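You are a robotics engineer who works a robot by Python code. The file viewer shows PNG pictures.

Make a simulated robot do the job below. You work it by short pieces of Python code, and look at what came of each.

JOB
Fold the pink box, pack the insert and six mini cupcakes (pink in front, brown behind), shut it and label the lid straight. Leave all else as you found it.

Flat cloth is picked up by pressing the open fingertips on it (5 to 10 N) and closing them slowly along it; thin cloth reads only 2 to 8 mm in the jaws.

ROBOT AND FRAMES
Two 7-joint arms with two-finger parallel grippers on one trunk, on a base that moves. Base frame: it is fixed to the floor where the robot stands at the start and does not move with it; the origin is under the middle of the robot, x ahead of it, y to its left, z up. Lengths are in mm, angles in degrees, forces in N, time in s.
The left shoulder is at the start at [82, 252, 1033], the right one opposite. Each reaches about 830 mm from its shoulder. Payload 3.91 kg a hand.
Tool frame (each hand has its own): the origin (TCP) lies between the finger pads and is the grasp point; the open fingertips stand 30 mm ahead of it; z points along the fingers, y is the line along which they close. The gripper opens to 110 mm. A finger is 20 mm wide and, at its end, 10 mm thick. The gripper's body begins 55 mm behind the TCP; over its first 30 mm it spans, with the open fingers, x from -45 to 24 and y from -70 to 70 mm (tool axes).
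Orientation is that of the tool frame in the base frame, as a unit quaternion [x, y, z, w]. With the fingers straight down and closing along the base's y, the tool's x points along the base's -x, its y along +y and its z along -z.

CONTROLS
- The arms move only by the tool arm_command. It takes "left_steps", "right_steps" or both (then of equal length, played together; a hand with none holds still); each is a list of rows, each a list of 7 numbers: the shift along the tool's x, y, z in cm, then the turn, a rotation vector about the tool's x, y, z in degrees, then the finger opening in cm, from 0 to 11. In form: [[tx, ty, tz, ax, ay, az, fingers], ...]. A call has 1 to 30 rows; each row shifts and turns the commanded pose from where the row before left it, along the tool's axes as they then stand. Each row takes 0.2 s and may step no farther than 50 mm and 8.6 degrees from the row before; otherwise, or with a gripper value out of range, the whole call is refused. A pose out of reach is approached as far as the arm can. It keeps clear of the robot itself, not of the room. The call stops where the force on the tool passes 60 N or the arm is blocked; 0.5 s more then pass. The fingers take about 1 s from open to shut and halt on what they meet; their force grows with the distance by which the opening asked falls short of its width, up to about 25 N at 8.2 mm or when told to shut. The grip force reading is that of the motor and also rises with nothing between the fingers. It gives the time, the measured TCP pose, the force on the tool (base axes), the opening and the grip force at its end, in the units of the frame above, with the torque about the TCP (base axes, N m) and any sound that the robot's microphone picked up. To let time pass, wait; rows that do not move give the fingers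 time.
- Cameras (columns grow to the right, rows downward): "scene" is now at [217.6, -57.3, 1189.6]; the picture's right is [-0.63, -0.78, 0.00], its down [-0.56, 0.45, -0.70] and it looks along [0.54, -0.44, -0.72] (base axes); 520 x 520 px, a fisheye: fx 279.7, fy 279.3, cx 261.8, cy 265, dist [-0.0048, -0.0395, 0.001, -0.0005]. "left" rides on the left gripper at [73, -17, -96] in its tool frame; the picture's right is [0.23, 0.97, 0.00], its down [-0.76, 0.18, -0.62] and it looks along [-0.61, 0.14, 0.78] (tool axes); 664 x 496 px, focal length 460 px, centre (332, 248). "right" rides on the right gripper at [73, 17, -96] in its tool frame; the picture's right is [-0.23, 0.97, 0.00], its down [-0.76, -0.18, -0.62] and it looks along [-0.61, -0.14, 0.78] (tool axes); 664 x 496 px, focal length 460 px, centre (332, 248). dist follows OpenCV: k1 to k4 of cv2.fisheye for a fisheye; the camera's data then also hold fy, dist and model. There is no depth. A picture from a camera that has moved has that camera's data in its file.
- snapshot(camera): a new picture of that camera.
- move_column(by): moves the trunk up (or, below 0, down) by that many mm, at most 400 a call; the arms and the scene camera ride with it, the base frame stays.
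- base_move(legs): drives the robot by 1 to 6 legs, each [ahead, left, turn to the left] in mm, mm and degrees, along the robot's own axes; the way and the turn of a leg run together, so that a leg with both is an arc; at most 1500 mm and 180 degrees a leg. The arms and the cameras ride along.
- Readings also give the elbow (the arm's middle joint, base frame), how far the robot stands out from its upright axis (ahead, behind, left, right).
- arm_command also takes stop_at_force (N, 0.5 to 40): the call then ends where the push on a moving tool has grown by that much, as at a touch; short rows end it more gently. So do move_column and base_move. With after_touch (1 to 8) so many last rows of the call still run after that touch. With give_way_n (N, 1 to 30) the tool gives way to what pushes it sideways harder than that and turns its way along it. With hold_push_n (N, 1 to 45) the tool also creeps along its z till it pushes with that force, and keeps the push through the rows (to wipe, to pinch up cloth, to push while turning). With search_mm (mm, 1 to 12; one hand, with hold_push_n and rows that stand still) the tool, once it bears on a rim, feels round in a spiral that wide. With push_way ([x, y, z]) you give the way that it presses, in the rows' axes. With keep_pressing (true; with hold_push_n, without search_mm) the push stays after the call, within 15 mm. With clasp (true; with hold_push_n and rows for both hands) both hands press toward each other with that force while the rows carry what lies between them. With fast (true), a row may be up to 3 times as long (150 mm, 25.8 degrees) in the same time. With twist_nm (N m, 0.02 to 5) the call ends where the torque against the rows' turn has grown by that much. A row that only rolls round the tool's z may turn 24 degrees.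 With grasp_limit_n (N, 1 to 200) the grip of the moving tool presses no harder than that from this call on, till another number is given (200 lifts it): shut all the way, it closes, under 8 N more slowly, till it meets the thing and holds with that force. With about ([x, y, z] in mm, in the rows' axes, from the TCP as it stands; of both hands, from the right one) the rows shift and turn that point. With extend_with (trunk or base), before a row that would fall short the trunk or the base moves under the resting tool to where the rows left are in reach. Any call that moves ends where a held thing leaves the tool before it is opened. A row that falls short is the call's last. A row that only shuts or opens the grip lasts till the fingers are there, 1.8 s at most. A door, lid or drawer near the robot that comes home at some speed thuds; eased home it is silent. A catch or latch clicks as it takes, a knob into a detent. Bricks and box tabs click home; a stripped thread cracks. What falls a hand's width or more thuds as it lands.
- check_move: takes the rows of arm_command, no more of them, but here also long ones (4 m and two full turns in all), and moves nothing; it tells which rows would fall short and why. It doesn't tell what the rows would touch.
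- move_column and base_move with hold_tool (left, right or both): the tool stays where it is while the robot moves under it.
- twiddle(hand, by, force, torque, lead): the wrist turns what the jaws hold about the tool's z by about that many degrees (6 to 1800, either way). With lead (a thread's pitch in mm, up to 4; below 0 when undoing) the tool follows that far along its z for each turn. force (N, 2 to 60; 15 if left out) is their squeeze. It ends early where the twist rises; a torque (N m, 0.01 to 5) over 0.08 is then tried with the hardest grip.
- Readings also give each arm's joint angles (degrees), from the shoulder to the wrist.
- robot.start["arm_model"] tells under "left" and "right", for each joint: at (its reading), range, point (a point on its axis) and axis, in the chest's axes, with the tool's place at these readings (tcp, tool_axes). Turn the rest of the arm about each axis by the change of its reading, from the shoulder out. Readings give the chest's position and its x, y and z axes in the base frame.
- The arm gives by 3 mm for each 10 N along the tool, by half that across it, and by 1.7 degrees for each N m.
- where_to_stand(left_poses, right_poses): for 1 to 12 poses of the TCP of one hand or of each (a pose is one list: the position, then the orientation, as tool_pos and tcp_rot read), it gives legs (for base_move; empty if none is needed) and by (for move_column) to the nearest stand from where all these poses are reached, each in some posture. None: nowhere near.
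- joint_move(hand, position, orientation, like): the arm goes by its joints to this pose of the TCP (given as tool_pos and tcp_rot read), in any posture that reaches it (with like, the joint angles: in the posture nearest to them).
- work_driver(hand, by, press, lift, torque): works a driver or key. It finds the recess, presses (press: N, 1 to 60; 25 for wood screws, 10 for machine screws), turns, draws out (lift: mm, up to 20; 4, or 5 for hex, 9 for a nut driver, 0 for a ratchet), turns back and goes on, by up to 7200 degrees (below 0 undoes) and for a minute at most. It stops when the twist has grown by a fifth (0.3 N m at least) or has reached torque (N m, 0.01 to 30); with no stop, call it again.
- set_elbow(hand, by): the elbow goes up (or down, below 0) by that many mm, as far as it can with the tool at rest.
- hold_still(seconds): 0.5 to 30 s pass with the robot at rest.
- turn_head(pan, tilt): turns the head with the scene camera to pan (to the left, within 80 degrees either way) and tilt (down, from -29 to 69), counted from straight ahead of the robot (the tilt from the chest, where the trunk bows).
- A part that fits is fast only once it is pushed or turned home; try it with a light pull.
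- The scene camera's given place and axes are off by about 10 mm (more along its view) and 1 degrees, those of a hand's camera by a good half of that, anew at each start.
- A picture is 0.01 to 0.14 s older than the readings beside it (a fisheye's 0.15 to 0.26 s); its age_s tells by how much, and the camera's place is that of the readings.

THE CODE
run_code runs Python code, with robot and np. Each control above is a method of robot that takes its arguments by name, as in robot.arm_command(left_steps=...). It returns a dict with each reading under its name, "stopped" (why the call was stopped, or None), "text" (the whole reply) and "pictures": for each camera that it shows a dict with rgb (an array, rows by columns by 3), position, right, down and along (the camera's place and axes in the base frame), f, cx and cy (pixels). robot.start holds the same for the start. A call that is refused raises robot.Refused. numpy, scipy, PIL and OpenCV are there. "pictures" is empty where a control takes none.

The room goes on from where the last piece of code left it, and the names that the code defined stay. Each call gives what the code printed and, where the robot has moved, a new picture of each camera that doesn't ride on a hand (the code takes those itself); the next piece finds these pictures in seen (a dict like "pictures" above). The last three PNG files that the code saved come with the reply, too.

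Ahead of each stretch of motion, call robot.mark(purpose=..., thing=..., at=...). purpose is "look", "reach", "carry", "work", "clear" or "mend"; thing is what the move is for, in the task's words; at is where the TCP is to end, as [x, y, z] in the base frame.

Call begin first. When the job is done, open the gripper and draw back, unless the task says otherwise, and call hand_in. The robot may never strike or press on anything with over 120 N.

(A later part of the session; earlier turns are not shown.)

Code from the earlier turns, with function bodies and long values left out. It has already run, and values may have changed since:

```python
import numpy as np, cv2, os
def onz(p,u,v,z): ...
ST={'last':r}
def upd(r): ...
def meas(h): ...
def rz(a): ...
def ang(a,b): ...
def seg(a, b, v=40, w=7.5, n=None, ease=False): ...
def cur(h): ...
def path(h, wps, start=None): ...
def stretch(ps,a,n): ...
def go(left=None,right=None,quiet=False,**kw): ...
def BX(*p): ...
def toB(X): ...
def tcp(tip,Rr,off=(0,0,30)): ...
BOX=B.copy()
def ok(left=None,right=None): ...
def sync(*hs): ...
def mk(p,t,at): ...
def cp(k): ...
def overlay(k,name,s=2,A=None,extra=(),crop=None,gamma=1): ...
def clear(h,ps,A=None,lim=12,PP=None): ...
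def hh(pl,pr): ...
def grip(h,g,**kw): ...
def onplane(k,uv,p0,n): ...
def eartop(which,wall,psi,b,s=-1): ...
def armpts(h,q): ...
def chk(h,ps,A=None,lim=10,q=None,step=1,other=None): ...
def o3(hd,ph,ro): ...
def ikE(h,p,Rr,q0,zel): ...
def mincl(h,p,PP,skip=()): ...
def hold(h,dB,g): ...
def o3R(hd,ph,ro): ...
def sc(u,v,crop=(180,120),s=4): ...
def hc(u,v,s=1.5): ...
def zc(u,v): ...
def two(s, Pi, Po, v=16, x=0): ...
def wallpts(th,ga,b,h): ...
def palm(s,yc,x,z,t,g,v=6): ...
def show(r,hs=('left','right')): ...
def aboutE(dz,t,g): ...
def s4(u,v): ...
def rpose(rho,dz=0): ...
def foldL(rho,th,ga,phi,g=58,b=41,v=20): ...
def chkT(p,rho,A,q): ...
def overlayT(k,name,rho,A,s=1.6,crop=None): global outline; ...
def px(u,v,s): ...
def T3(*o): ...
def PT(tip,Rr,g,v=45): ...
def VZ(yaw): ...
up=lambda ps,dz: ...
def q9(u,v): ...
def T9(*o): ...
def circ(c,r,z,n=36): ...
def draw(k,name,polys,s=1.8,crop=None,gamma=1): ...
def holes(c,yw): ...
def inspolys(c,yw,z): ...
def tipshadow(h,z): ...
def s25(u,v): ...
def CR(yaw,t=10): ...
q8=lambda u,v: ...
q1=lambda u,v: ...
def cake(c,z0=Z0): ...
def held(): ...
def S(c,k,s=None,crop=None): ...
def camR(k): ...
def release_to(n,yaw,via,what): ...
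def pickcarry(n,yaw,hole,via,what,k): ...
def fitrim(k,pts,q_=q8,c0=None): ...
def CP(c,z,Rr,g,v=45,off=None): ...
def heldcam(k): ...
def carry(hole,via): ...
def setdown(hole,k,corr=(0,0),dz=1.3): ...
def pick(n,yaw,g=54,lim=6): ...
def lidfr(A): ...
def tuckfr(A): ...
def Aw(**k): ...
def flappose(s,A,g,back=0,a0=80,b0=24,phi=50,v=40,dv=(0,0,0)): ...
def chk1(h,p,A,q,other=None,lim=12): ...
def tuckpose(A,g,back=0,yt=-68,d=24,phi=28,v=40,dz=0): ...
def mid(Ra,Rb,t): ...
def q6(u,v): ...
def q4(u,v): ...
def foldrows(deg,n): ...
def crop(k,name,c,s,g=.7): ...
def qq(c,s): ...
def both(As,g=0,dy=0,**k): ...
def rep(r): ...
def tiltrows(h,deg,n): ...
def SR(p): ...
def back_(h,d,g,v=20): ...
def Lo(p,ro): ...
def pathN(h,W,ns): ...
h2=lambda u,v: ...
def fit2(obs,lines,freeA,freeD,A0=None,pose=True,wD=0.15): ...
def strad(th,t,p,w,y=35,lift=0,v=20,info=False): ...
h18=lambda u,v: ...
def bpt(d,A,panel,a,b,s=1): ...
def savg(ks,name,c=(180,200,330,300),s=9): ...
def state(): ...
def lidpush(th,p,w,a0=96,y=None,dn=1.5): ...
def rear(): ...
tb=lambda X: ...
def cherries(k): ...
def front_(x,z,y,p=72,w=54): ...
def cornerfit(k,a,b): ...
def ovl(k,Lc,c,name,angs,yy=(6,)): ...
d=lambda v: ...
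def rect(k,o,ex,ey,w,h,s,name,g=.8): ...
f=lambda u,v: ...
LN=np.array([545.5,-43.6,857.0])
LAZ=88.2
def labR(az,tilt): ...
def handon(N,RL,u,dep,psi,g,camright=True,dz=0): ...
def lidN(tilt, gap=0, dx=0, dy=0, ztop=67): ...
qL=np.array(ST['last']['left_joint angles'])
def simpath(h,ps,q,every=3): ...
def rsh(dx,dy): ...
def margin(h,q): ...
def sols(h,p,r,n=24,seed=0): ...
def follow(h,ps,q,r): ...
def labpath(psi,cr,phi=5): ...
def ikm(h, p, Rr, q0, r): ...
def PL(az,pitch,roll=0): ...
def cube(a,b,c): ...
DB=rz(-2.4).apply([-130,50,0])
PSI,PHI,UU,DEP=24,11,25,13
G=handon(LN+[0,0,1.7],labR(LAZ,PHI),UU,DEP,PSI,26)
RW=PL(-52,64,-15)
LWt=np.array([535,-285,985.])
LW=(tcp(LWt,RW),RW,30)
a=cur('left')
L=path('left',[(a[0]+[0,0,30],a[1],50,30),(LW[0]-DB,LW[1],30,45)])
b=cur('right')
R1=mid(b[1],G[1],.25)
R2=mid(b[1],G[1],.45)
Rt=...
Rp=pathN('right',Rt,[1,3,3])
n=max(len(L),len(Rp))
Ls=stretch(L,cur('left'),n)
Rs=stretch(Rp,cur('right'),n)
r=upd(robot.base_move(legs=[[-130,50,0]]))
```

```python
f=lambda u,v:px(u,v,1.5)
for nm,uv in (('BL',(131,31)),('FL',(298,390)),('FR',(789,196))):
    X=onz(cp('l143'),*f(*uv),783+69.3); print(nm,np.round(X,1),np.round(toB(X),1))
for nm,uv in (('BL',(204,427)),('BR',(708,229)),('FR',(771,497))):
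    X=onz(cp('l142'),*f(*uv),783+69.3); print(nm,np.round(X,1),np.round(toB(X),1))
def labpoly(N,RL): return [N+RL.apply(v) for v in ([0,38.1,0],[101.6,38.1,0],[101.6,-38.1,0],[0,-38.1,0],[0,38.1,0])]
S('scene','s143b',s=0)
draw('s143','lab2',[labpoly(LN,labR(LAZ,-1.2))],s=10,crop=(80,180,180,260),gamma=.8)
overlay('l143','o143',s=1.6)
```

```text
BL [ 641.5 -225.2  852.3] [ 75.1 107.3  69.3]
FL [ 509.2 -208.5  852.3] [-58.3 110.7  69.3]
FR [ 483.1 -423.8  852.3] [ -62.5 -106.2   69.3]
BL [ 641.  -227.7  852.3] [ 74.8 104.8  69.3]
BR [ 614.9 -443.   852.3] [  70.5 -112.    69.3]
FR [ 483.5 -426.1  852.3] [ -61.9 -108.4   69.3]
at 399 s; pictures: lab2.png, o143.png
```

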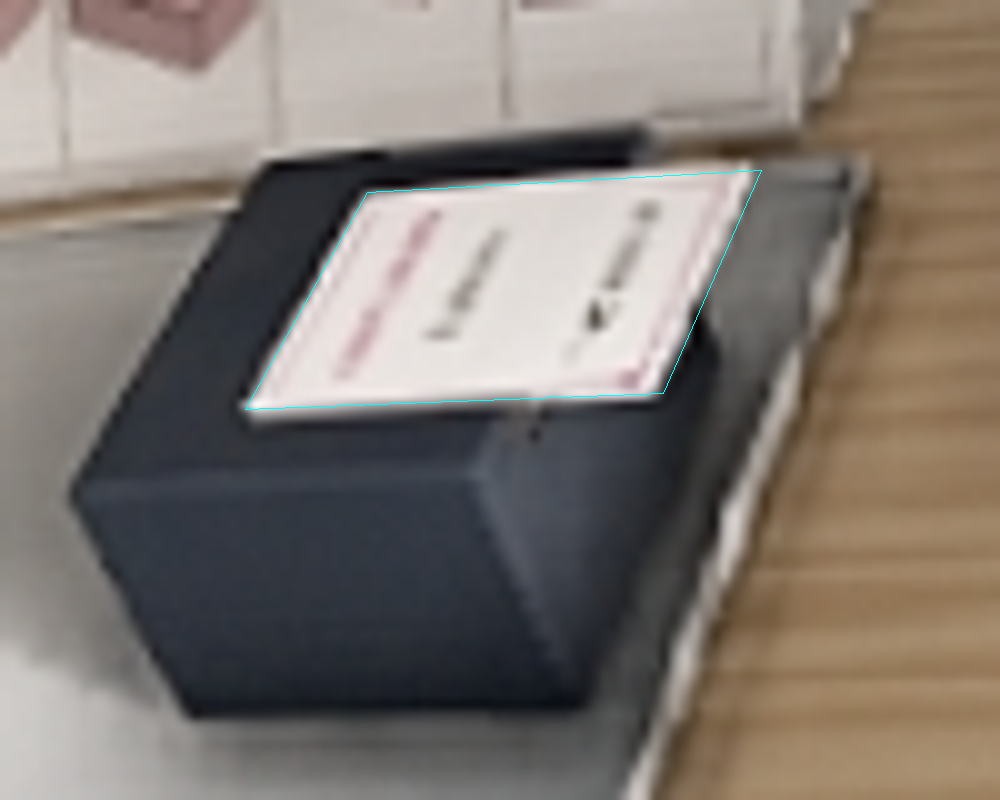

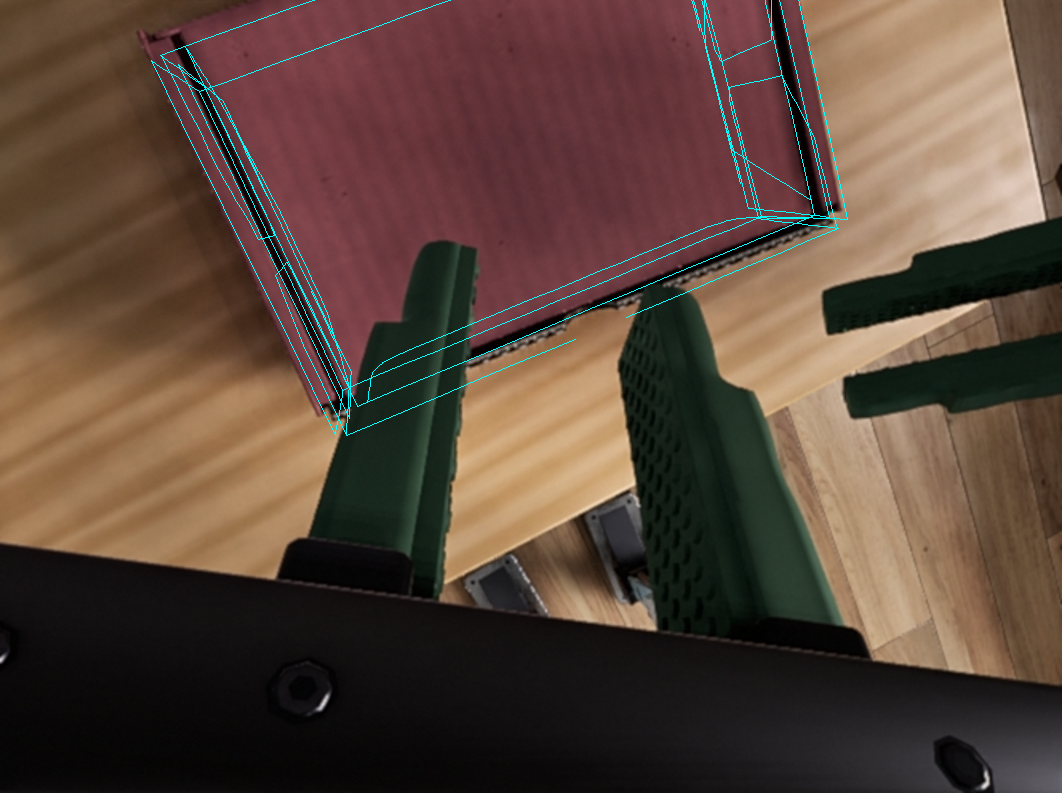

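```python
BOX[:]=[562.3,-325,783,-7.05]
LN=np.array([545.2,-43.0,857.0])
G=handon(LN+[0,0,1.7],labR(LAZ,PHI),UU,DEP,PSI,26); Gt=G[0]+G[1].apply([0,0,30]); print(Gt)
Pre=(G[0]+np.array([-26,-24,5]),G[1],26)
b=cur('right'); Rm_=mid(b[1],G[1],.7)
Rp=path('right',[(tcp(np.array([462,-185,885.]),Rm_),Rm_,26,42),(*Pre,36)])
for r_ in Rp+seg(Pre,G,n=2): print(np.round(r_[0]),hh(cur('left'),r_),clear('right',r_,lim=12))
print(ok(right=Rp+seg(Pre,G,n=2)))
qb=simpath('right',Rp+seg(Pre,G,n=2),np.array(ST['last']['right_joint angles']),2)
Pl=handon(lidN(11),labR(BOX[3],11),UU,DEP,PSI,0)
full=Rp+path('right',[G,(G[0]+[0,0,35],G[1],0),(Pl[0]+[0,0,25],Pl[1],0),Pl],start=Pre)
print(len(full),ok(right=full)); qb=simpath('right',full[len(Rp)+1:],qb,2)
```

```text
[520.6 -29.5 856.2]
[ 451. -369.  913.] 92 {'zmin': {'fing': 99, 'body': 77, 'cam': 183}}
[ 451. -338.  909.] 85 {'zmin': {'fing': 94, 'body': 69, 'cam': 170}}
[ 452. -307.  905.] 74 {'zmin': {'fing': 90, 'body': 61, 'cam': 156}}
[ 452. -275.  900.] 55 {'zmin': {'fing': 86, 'body': 54, 'cam': 143}}
[ 452. -244.  896.] 44 {'zmin': {'fing': 82, 'body': 48, 'cam': 129}}
[ 452. -213.  892.] 43 {'zmin': {'fing': 78, 'body': 43, 'cam': 114}}
[ 460. -179.  886.] 49 {'zmin': {'fing': 72, 'body': 37, 'cam': 101}}
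[ 467. -146.  879.] 60 {'zmin': {'fing': 66, 'body': 31, 'cam': 88}}
[ 474. -113.  873.] 71 {'cam-lidL': 10, 'cam-tuckL': 12, 'cam-flL': 11, 'cam-innL': 11, 'zmin': {'fing': 60, 'body': 26, 'cam': 75}}
[482. -80. 866.] 82 {'cam-frontL': 3, 'cam-lidL': 3, 'cam-tuckL': 3, 'cam-feL': 4, 'cam-flL': 2, 'cam-outL': 1, 'cam-innL': 2, 'zmin': {'fing': 54, 'body': 21, 'cam': 63}}
[495. -68. 864.] 79 {'cam-frontL': 4, 'cam-lidL': 5, 'cam-tuckL': 9, 'cam-feL': 3, 'cam-flL': 6, 'cam-outL': 1, 'cam-innL': 1, 'zmin': {'fing': 51, 'body': 18, 'cam': 60}}
[508. -56. 861.] 77 {'cam-frontL': 8, 'cam-feL': 8, 'cam-outL': 2, 'cam-innL': 9, 'zmin': {'fing': 49, 'body': 16, 'cam': 58}}
True
0 [122, 46, -95, 91, -31, 40, -26] 0.0 elb [180, -728, 1024] wr [423, -541, 989]
2 [121, 40, -97, 94, -27, 26, -16] 0.0 elb [201, -702, 1017] wr [411, -482, 966]
4 [119, 32, -99, 95, -23, 12, -8] 0.0 elb [224, -667, 1008] wr [398, -419, 945]
6 [117, 23, -99, 91, -19, 2, -3] 0.0 elb [246, -616, 992] wr [393, -352, 926]
8 [114, 12, -98, 81, -16, -3, 0] 0.0 elb [259, -552, 971] wr [397, -283, 908]
10 [111, 2, -95, 69, -15, -2, 1] 0.0 elb [260, -498, 957] wr [412, -236, 897]
11 [110, -1, -94, 62, -15, 2, 0] 0.0 elb [259, -477, 953] wr [425, -224, 895]
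26 True
0 [116, 0, -98, 65, -12, 0, 3] 0.0 elb [265, -482, 985] wr [425, -224, 930]
2 [118, 5, -101, 79, -7, -23, 4] 0.0 elb [267, -512, 998] wr [384, -235, 930]
4 [119, 7, -102, 88, -3, -44, 3] 0.0 elb [267, -526, 999] wr [352, -237, 930]
6 [118, 7, -101, 92, -1, -63, 3] 0.0 elb [266, -527, 995] wr [329, -232, 930]
8 [117, 6, -100, 93, 1, -79, 4] 0.0 elb [266, -521, 989] wr [317, -223, 930]
10 [116, 5, -99, 91, 2, -93, 5] 0.0 elb [265, -512, 984] wr [318, -213, 930]
12 [115, 3, -97, 87, 4, -105, 7] 0.0 elb [265, -502, 978] wr [331, -205, 930]
14 [112, 2, -98, 83, 3, -109, 9] 0.0 elb [262, -495, 962] wr [342, -202, 905]
at 399 s; pictures: scene
```

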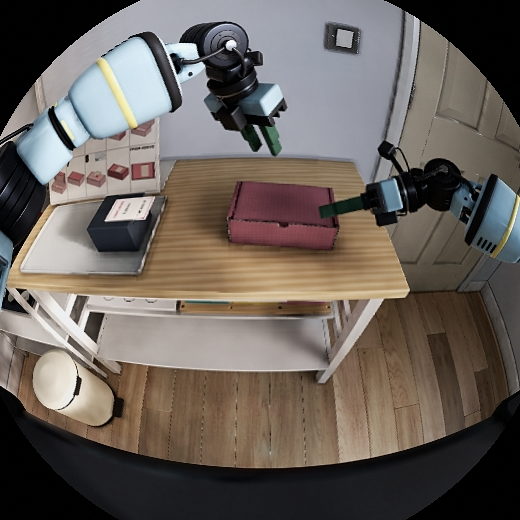

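```python
Pre=(G[0]+np.array([-36,-10,5]),G[1],28)
Rp=path('right',[(tcp(np.array([452,-185,886.]),Rm_),Rm_,28,42),(*Pre,38)])
for r_ in (Rp+seg(Pre,G,n=2))[5:]: print(np.round(r_[0]),hh(cur('left'),r_),clear('right',r_,lim=12))
if ok(right=Rp):
    mk('reach','label',G[0])
    r=go(right=Rp,quiet=True); rep(r); print(r['right_joint angles'],r['right_elbow'],meas('right')[0]-Pre[0])
S('right','r144'); S('scene','s144',s=0); crop('s144','s144c',(70,150,270,300),6,.7)
```

```text
[ 442. -213.  893.] 43 {'zmin': {'fing': 78, 'body': 44, 'cam': 115}}
[ 450. -176.  886.] 48 {'zmin': {'fing': 72, 'body': 38, 'cam': 102}}
[ 457. -139.  880.] 61 {'zmin': {'fing': 65, 'body': 32, 'cam': 89}}
[ 464. -103.  873.] 77 {'cam-frontL': 11, 'cam-lidL': 11, 'cam-tuckL': 11, 'cam-outL': 10, 'cam-innL': 8, 'zmin': {'fing': 59, 'body': 26, 'cam': 76}}
[472. -66. 866.] 95 {'cam-frontL': 3, 'cam-lidL': 10, 'cam-feL': 4, 'cam-flL': 11, 'cam-outL': 1, 'cam-innL': 6, 'zmin': {'fing': 53, 'body': 21, 'cam': 63}}
[490. -61. 864.] 85 {'cam-frontL': 3, 'cam-lidL': 12, 'cam-feL': 5, 'cam-outL': 2, 'cam-innL': 8, 'zmin': {'fing': 51, 'body': 18, 'cam': 60}}
[508. -56. 861.] 77 {'cam-frontL': 8, 'cam-feL': 8, 'cam-outL': 2, 'cam-innL': 9, 'zmin': {'fing': 49, 'body': 16, 'cam': 58}}
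[-32.8  36.2 199.6] [-112.9  273.1   79.1] F [ 0.6  0.9 -0.4] [-0.4  0.6 -0.2] T [0.0, -0.01, 0.02] [0.0, -0.01, -0.04] w 30.6 27.9 None
[112.5, 4.5, -97.8, 76.2, -17.4, -6.9, 5.3] [259.1, -507.8, 965.2] [-0.8 -0.7  0.9]
at 402 s; pictures: scene, r144.png, s144c.png
```

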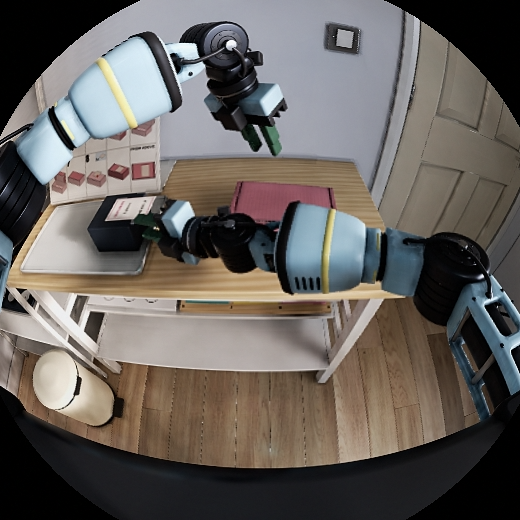

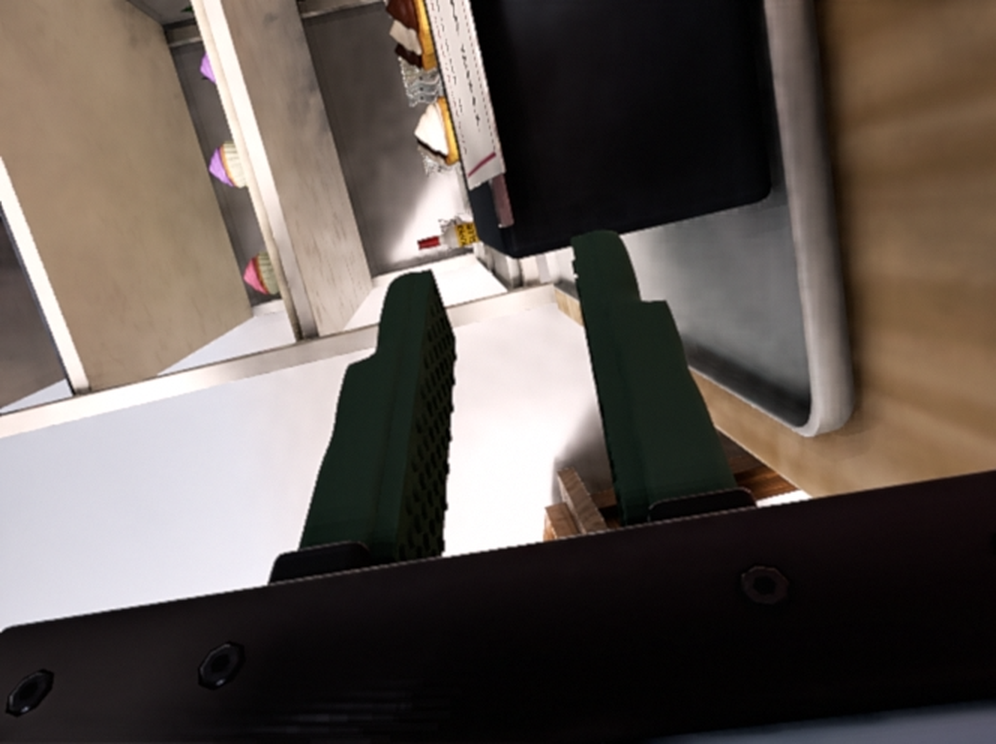

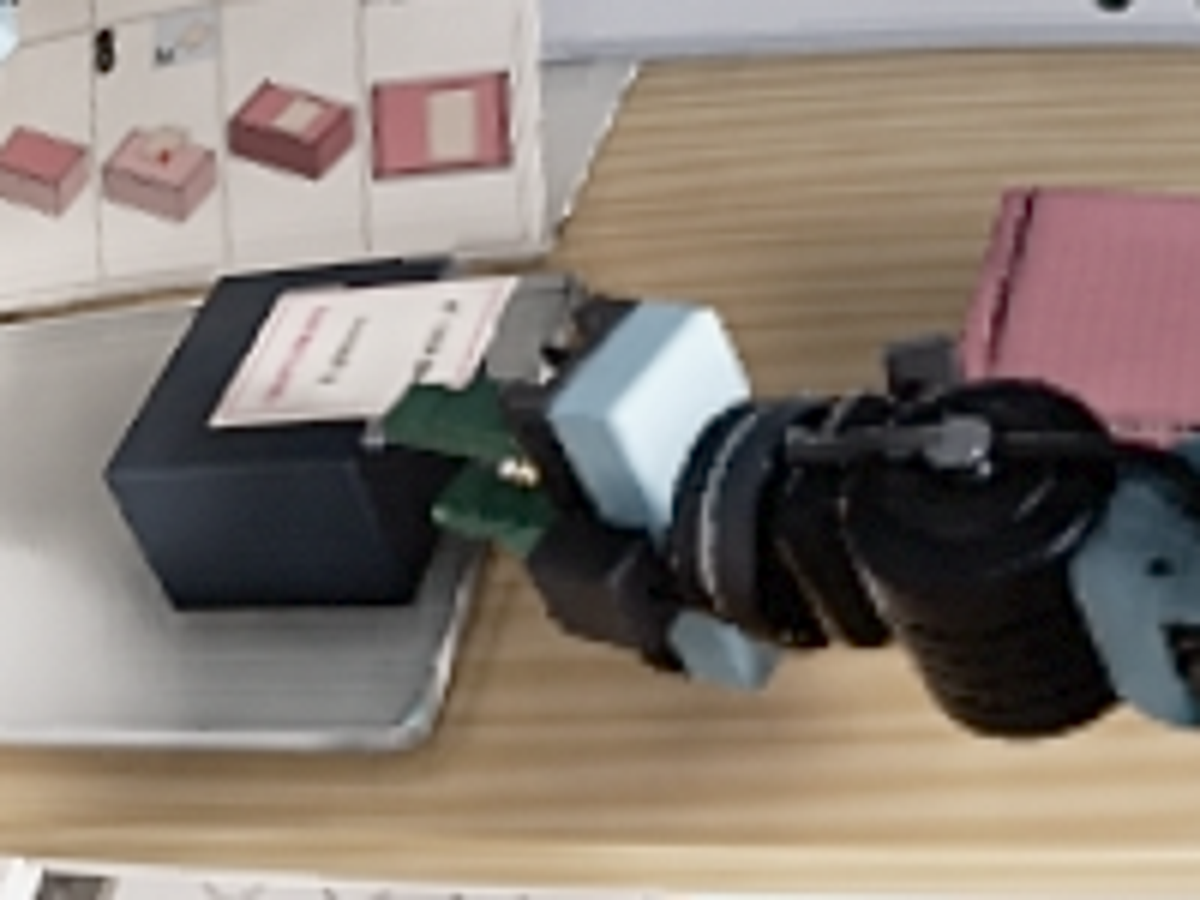

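```python
p,Rm=meas('right')
fing=[[p+Rm.apply(v) for v in ([10,s*14,0],[10,s*14,30],[-10,s*14,30],[-10,s*14,0])] for s in (1,-1)]
draw('r144','r144o',[labpoly(LN,labR(LAZ,-1.2))]+fing,s=4.5,crop=(240,0,440,250),gamma=.7)
draw('r144','r144p',[],s=4.5,crop=(240,0,440,250),gamma=.7)
```

```text
at 402 s; pictures: r144o.png, r144p.png
```

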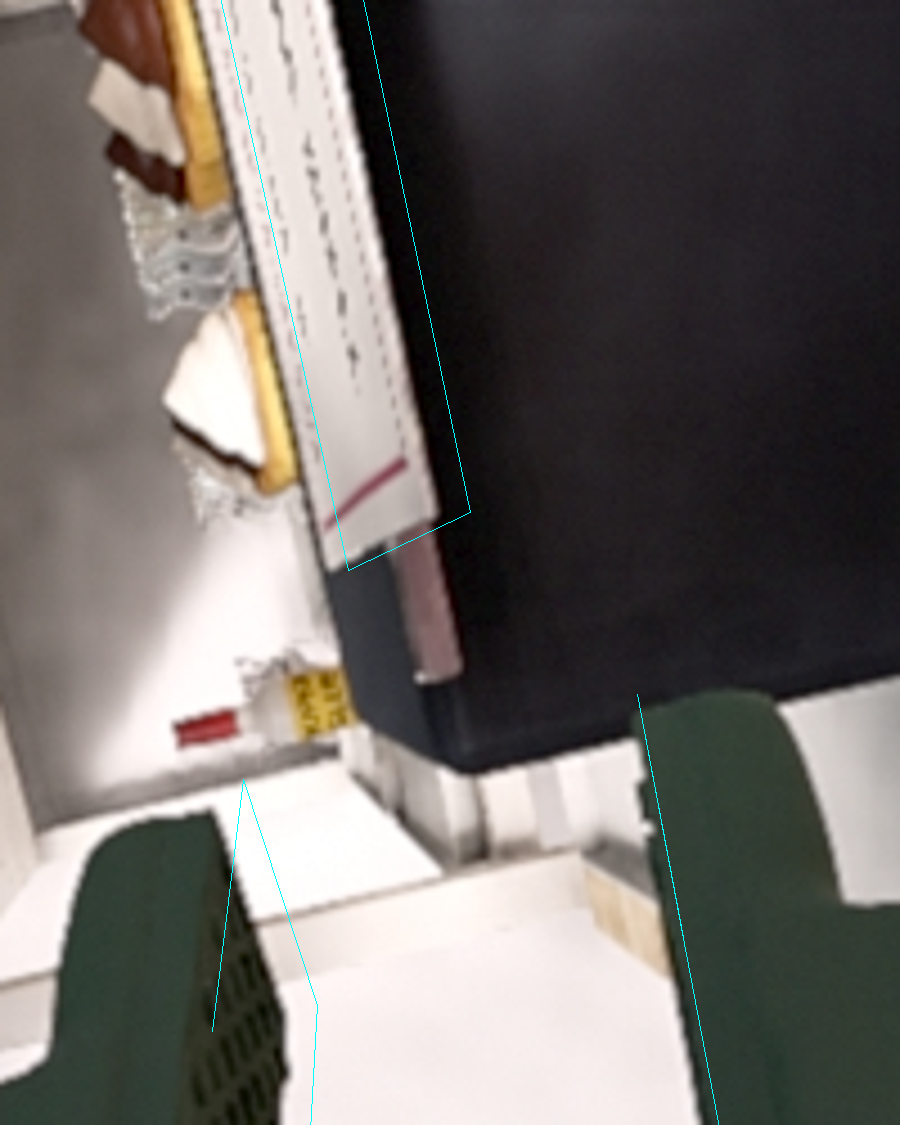

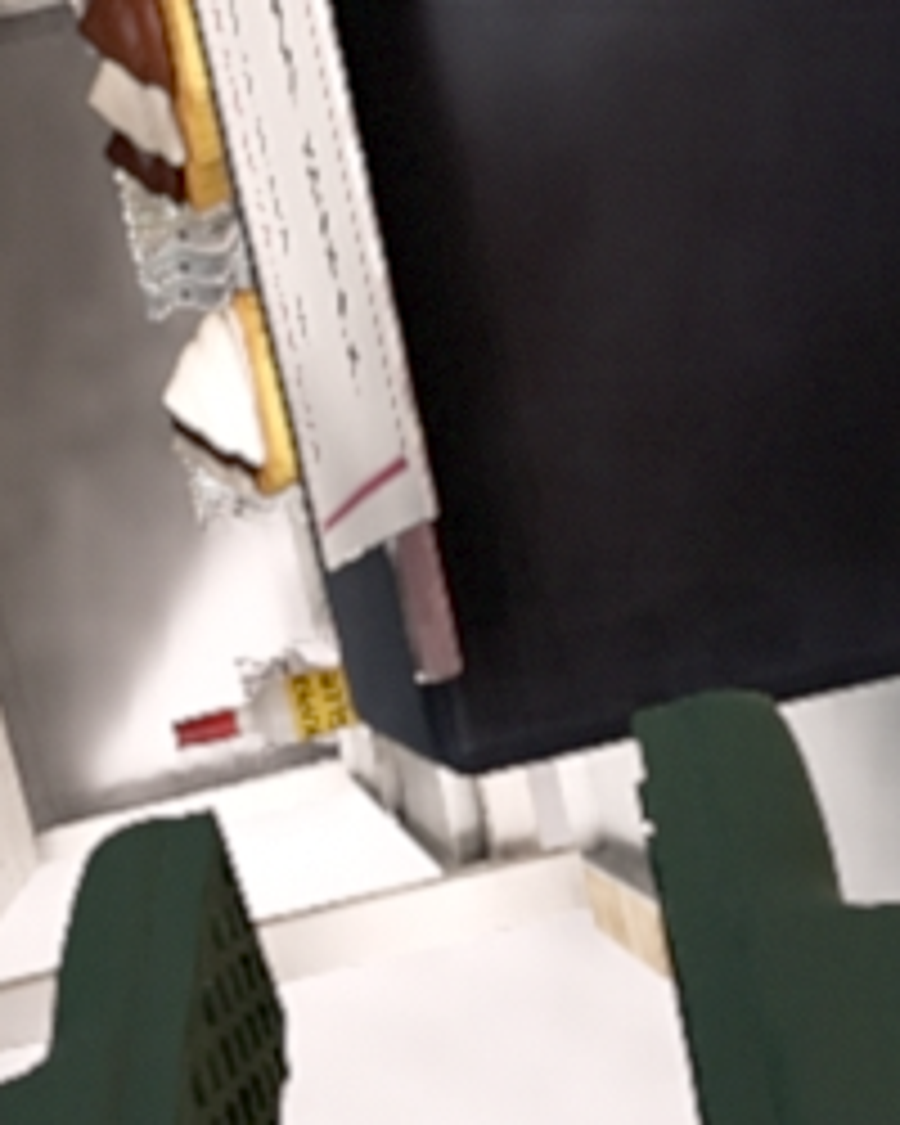

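```python
LN[2]=858.6
G=handon(LN+[0,0,2.8],labR(LAZ,PHI),UU,DEP,PSI,16)
sync('right'); Rp=seg(cur('right'),G,n=3)
mk('reach','label',G[0])
r=go(right=Rp,quiet=True); rep(r); print(meas('right')[0]-G[0])
S('right','r145',s=0); S('scene','s145',s=0); crop('s145','s145c',(80,170,200,270),9,.7)
p,Rm=meas('right'); w=r['right_gripper_width']/2
fing=[[p+Rm.apply(v) for v in ([10,s*w,0],[10,s*w,30],[-10,s*w,30],[-10,s*w,0])] for s in (1,-1)]
draw('r145','r145o',[labpoly(LN,labR(LAZ,0))]+fing,s=4,crop=(240,60,440,330),gamma=.7)
```

```text
[-32.8  36.6 199.6] [-78.1 287.9  76. ] F [ 0.5 -0.1 -0.5] [ 0.5  0.5 -0.9] T [0.01, 0.0, -0.01] [0.03, -0.04, 0.02] w 30.6 16.0 None
[-0.6 -0.2  0.1]
at 403 s; pictures: scene, s145c.png, r145o.png
```

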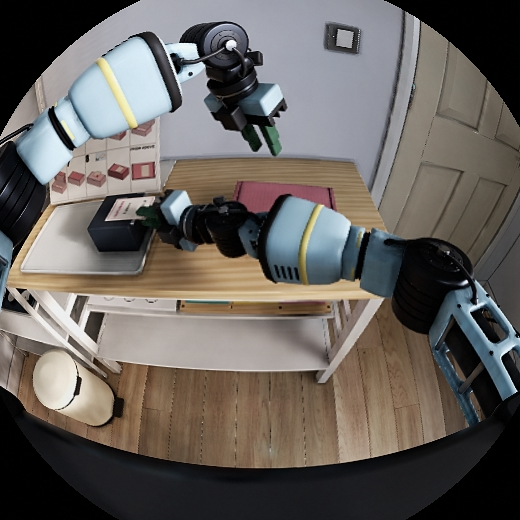

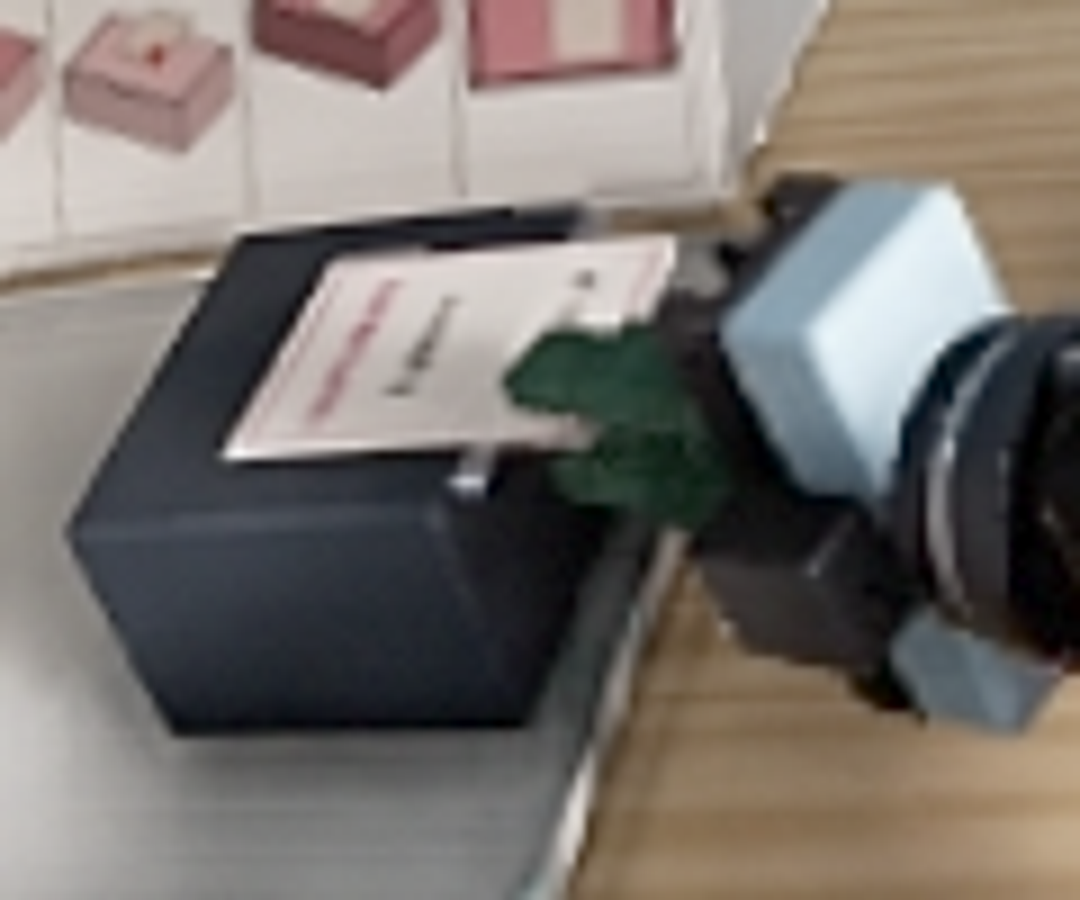

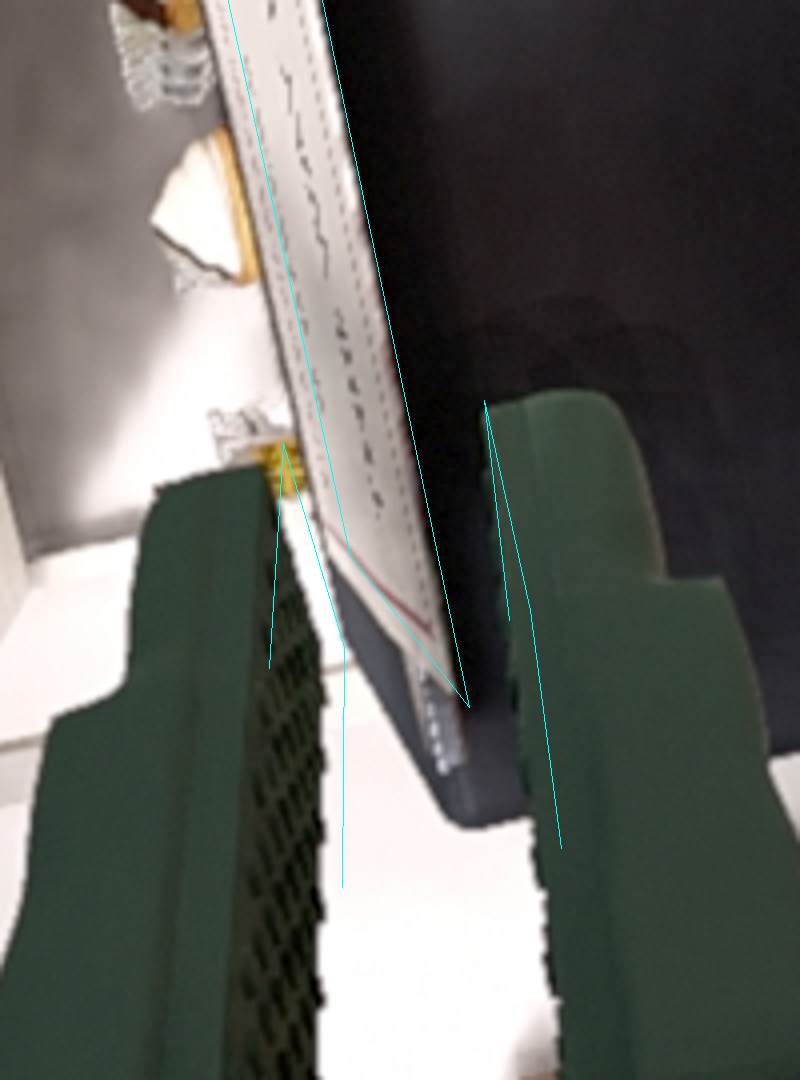

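```python
mk('work','label',G[0]+np.array([0,0,35]))
r=grip('right',0,quiet=True); rep(r); print(r['right_gripper_force'])
S('right','r146',s=0); crop('r146','r146c',(200,0,460,330),3,.7)
a=cur('right'); Rp=pathN('right',[(a[0]+[0,0,14],a[1],0),(a[0]+[-3,-6,36],a[1],0)],[3,2])
r=go(right=Rp,quiet=True); rep(r); print(r['right_gripper_force'],[l for l in r['text'].split('\n') if 'sound' in l or 'hear' in l])
S('right','r147'); S('scene','s147',s=0); crop('s147','s147c',(80,160,200,270),9,.7)
```

```text
[-33.3  36.5 200. ] [-77.6 288.3  81.2] F [-0.7  0.6  0.4] [0.8 0.3 5.5] T [-0.02, -0.01, 0.03] [0.3, -0.21, -0.16] w 30.6 0.5 None
24.5
[-32.7  36.5 199.6] [-79.6 280.5 112.5] F [ 0.6 -0.5 -0.1] [-0.3 -0.3 -0.1] T [0.03, -0.03, 0.02] [0.02, 0.05, -0.01] w 30.6 0.1 None
24.0 []
at 405 s; pictures: scene, r146c.png, r147.png, s147c.png
```

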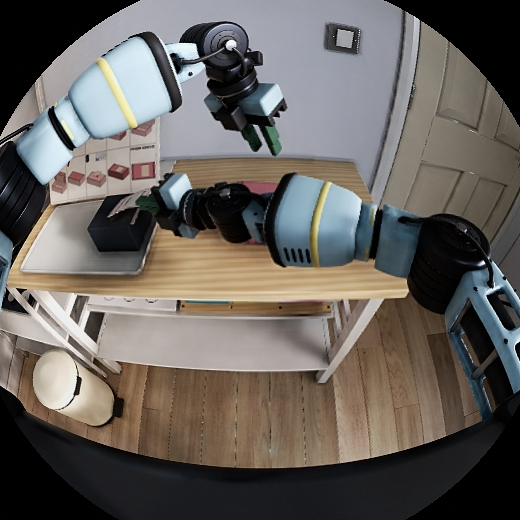

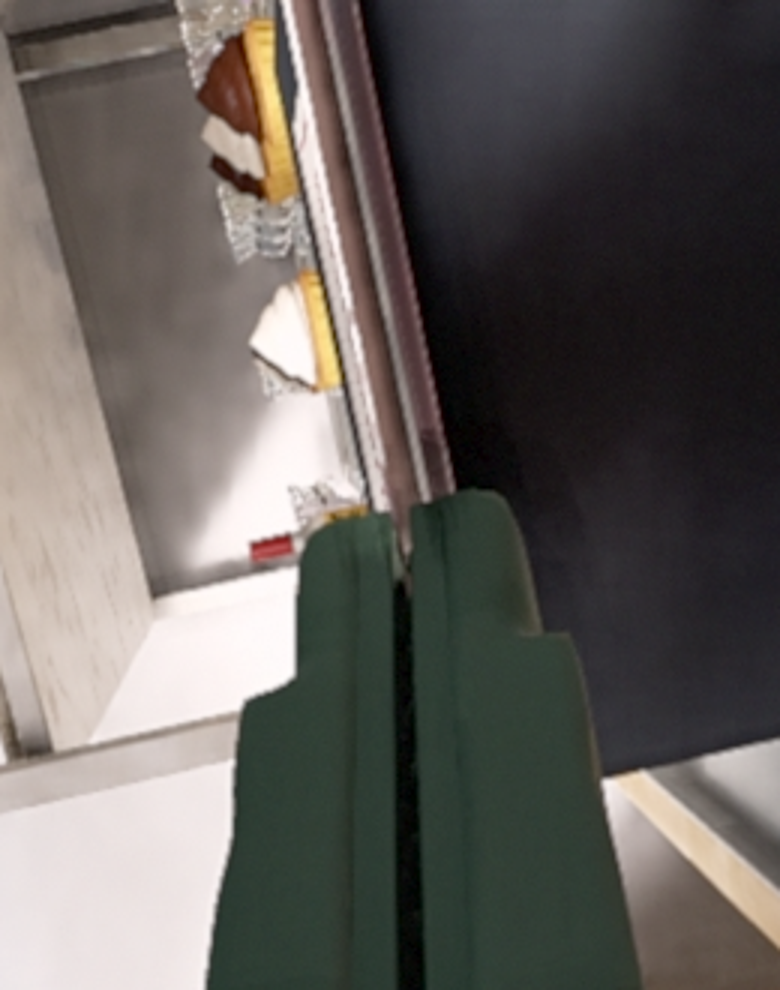

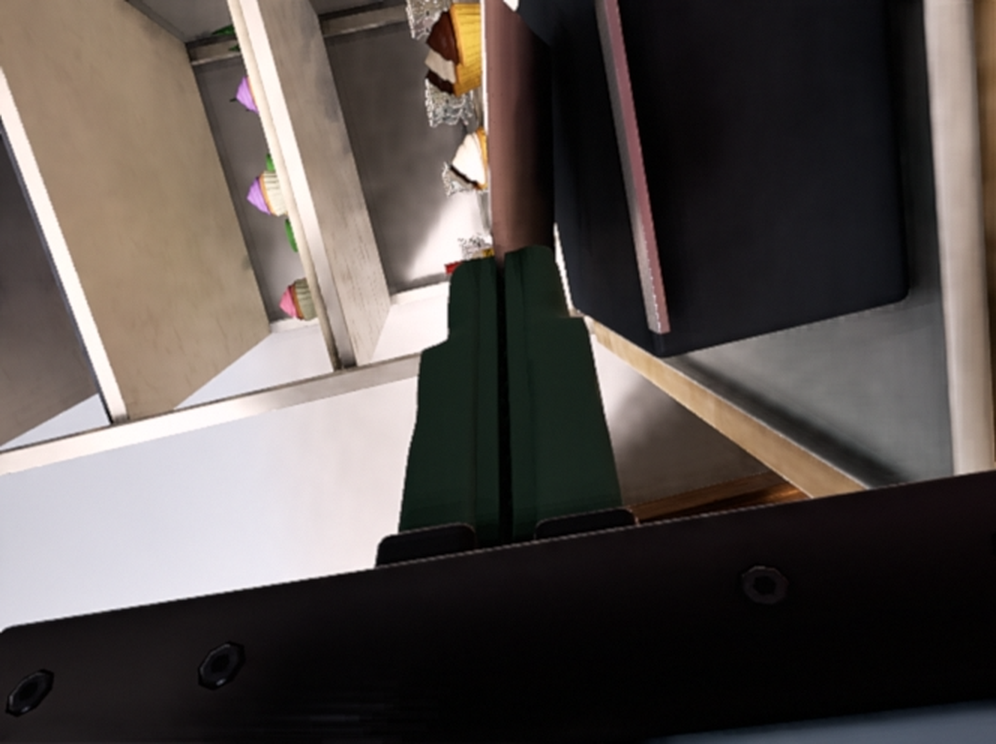

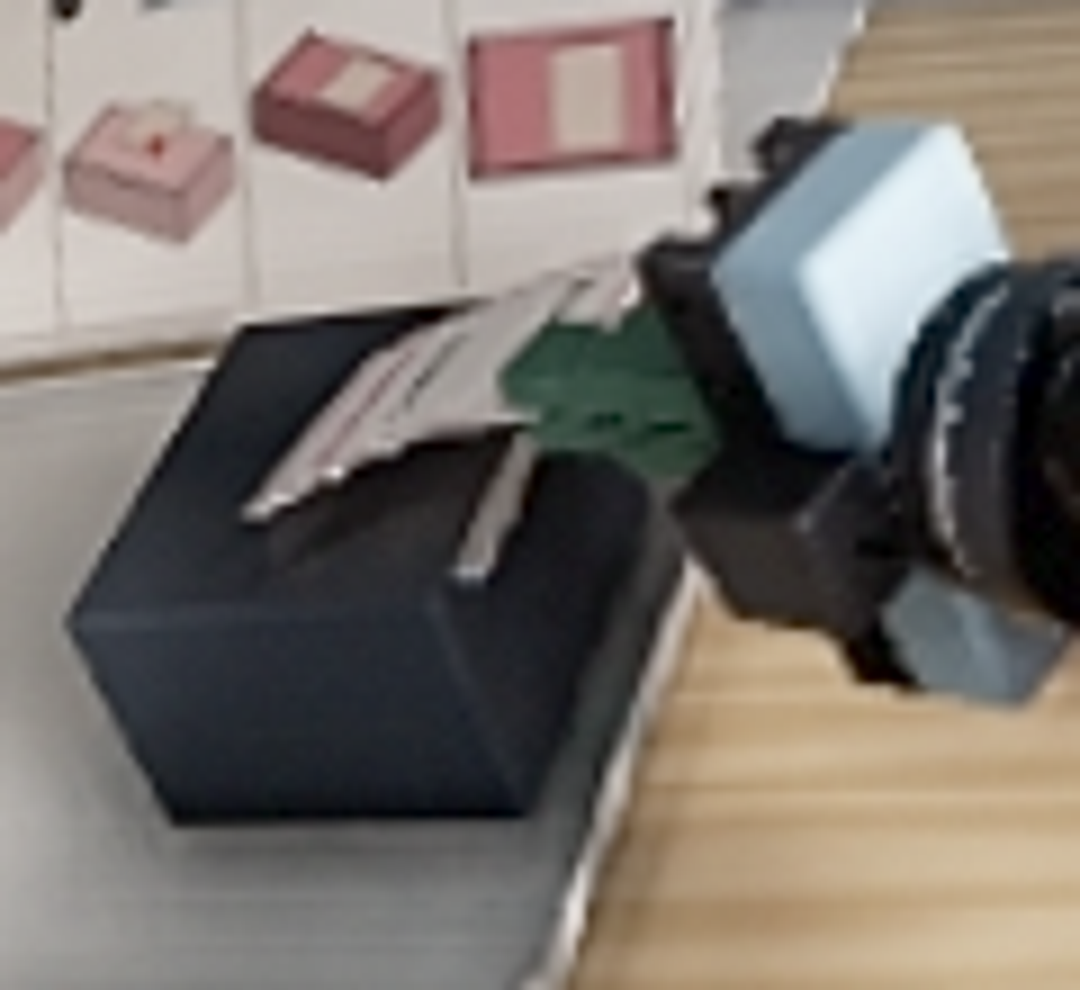

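```python
Pl=handon(lidN(11),labR(BOX[3],11),UU,DEP,PSI,0); Hov=(Pl[0]+[0,0,48],Pl[1],0)
a=cur('right'); tipof=lambda p:p[0]+p[1].apply([0,0,30])
Ra=mid(a[1],Hov[1],.15); Rb=mid(a[1],Hov[1],.6)
Rp=pathN('right',[(tcp(np.array([512,-72,922.]),Ra),Ra,0),(tcp(np.array([520,-205,928.]),Rb),Rb,0),Hov],[2,6,6])
LH=(tcp(np.array([574,-312,985.]),RW),RW,30)
L=seg(cur('left'),LH,n=8); L+=[L[-1]]*6
for l,r_ in zip(L,Rp): print(np.round(tipof(r_)),hh(l,r_),end=' | ')
print(ok(left=L,right=Rp))
qb=simpath('right',Rp,np.array(ST['last']['right_joint angles']),4); qa=simpath('left',L[:8],np.array(ST['last']['left_joint angles']),7)
```

```text
[515. -54. 908.] 55 | [512. -72. 922.] 53 | [514. -94. 923.] 62 | [ 516. -115.  924.] 72 | [ 518. -138.  925.] 75 | [ 519. -160.  926.] 75 | [ 520. -182.  927.] 76 | [ 520. -205.  928.] 76 | [ 522. -223.  926.] 72 | [ 524. -242.  924.] 68 | [ 525. -260.  921.] 64 | [ 526. -279.  919.] 61 | [ 526. -297.  917.] 58 | [ 527. -315.  915.] 56 | True
0 [122, 4, -103, 77, -9, -14, 9] 0.0 elb [269, -507, 1015] wr [396, -235, 947]
4 [128, 8, -106, 95, 3, -55, 8] 0.0 elb [268, -531, 1046] wr [327, -240, 963]
8 [127, 6, -105, 98, 10, -86, 10] 0.0 elb [269, -521, 1043] wr [305, -225, 964]
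12 [124, 2, -104, 89, 15, -106, 13] 0.0 elb [269, -499, 1027] wr [330, -205, 955]
13 [123, 2, -103, 86, 16, -110, 13] 0.0 elb [269, -494, 1023] wr [342, -202, 953]
0 [135, 9, -82, 60, -86, 78, 18] 0.0 elb [283, 14, 1105] wr [480, -212, 1181]
7 [136, -2, -82, 38, -85, 78, 7] 0.0 elb [278, -53, 1107] wr [515, -236, 1183]
at 405 s; pictures: scene
```

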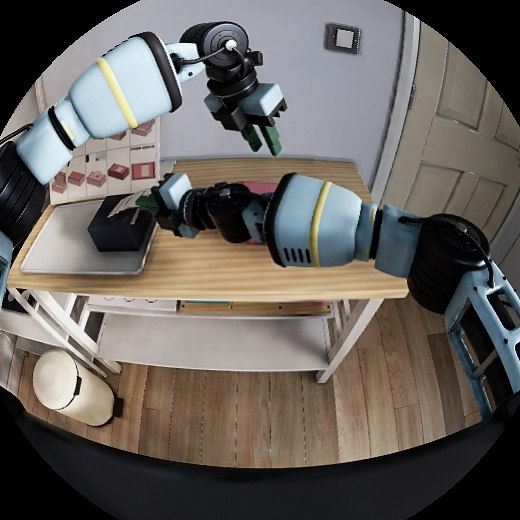

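```python
mk('carry','label',Pl[0])
r=go(left=L,right=Rp,quiet=True); rep(r); print(r['right_joint angles'],r['right_elbow'],meas('right')[0]-Hov[0],ang(meas('right')[1],Hov[1]))
S('left','l148',s=1.8); S('right','r148'); S('scene','s148',s=0); crop('s148','s148c',(190,130,350,270),7,.7)
```

```text
[ 10.7  12.2 201. ] [-37.3   6.1 131.5] F [-0.2 -0.4 -0.2] [ 0.2 -0.3 -0.3] T [0.01, 0.02, -0.02] [0.0, 0.03, 0.0] w 30.6 0.1 None
[123.4, 1.3, -103.9, 85.6, 16.4, -109.8, 14.1] [269.2, -493.9, 1025.3] [-0.6  0.8 -0.6] 0.42814721725907307
at 409 s; pictures: scene, l148.png, r148.png, s148c.png
```

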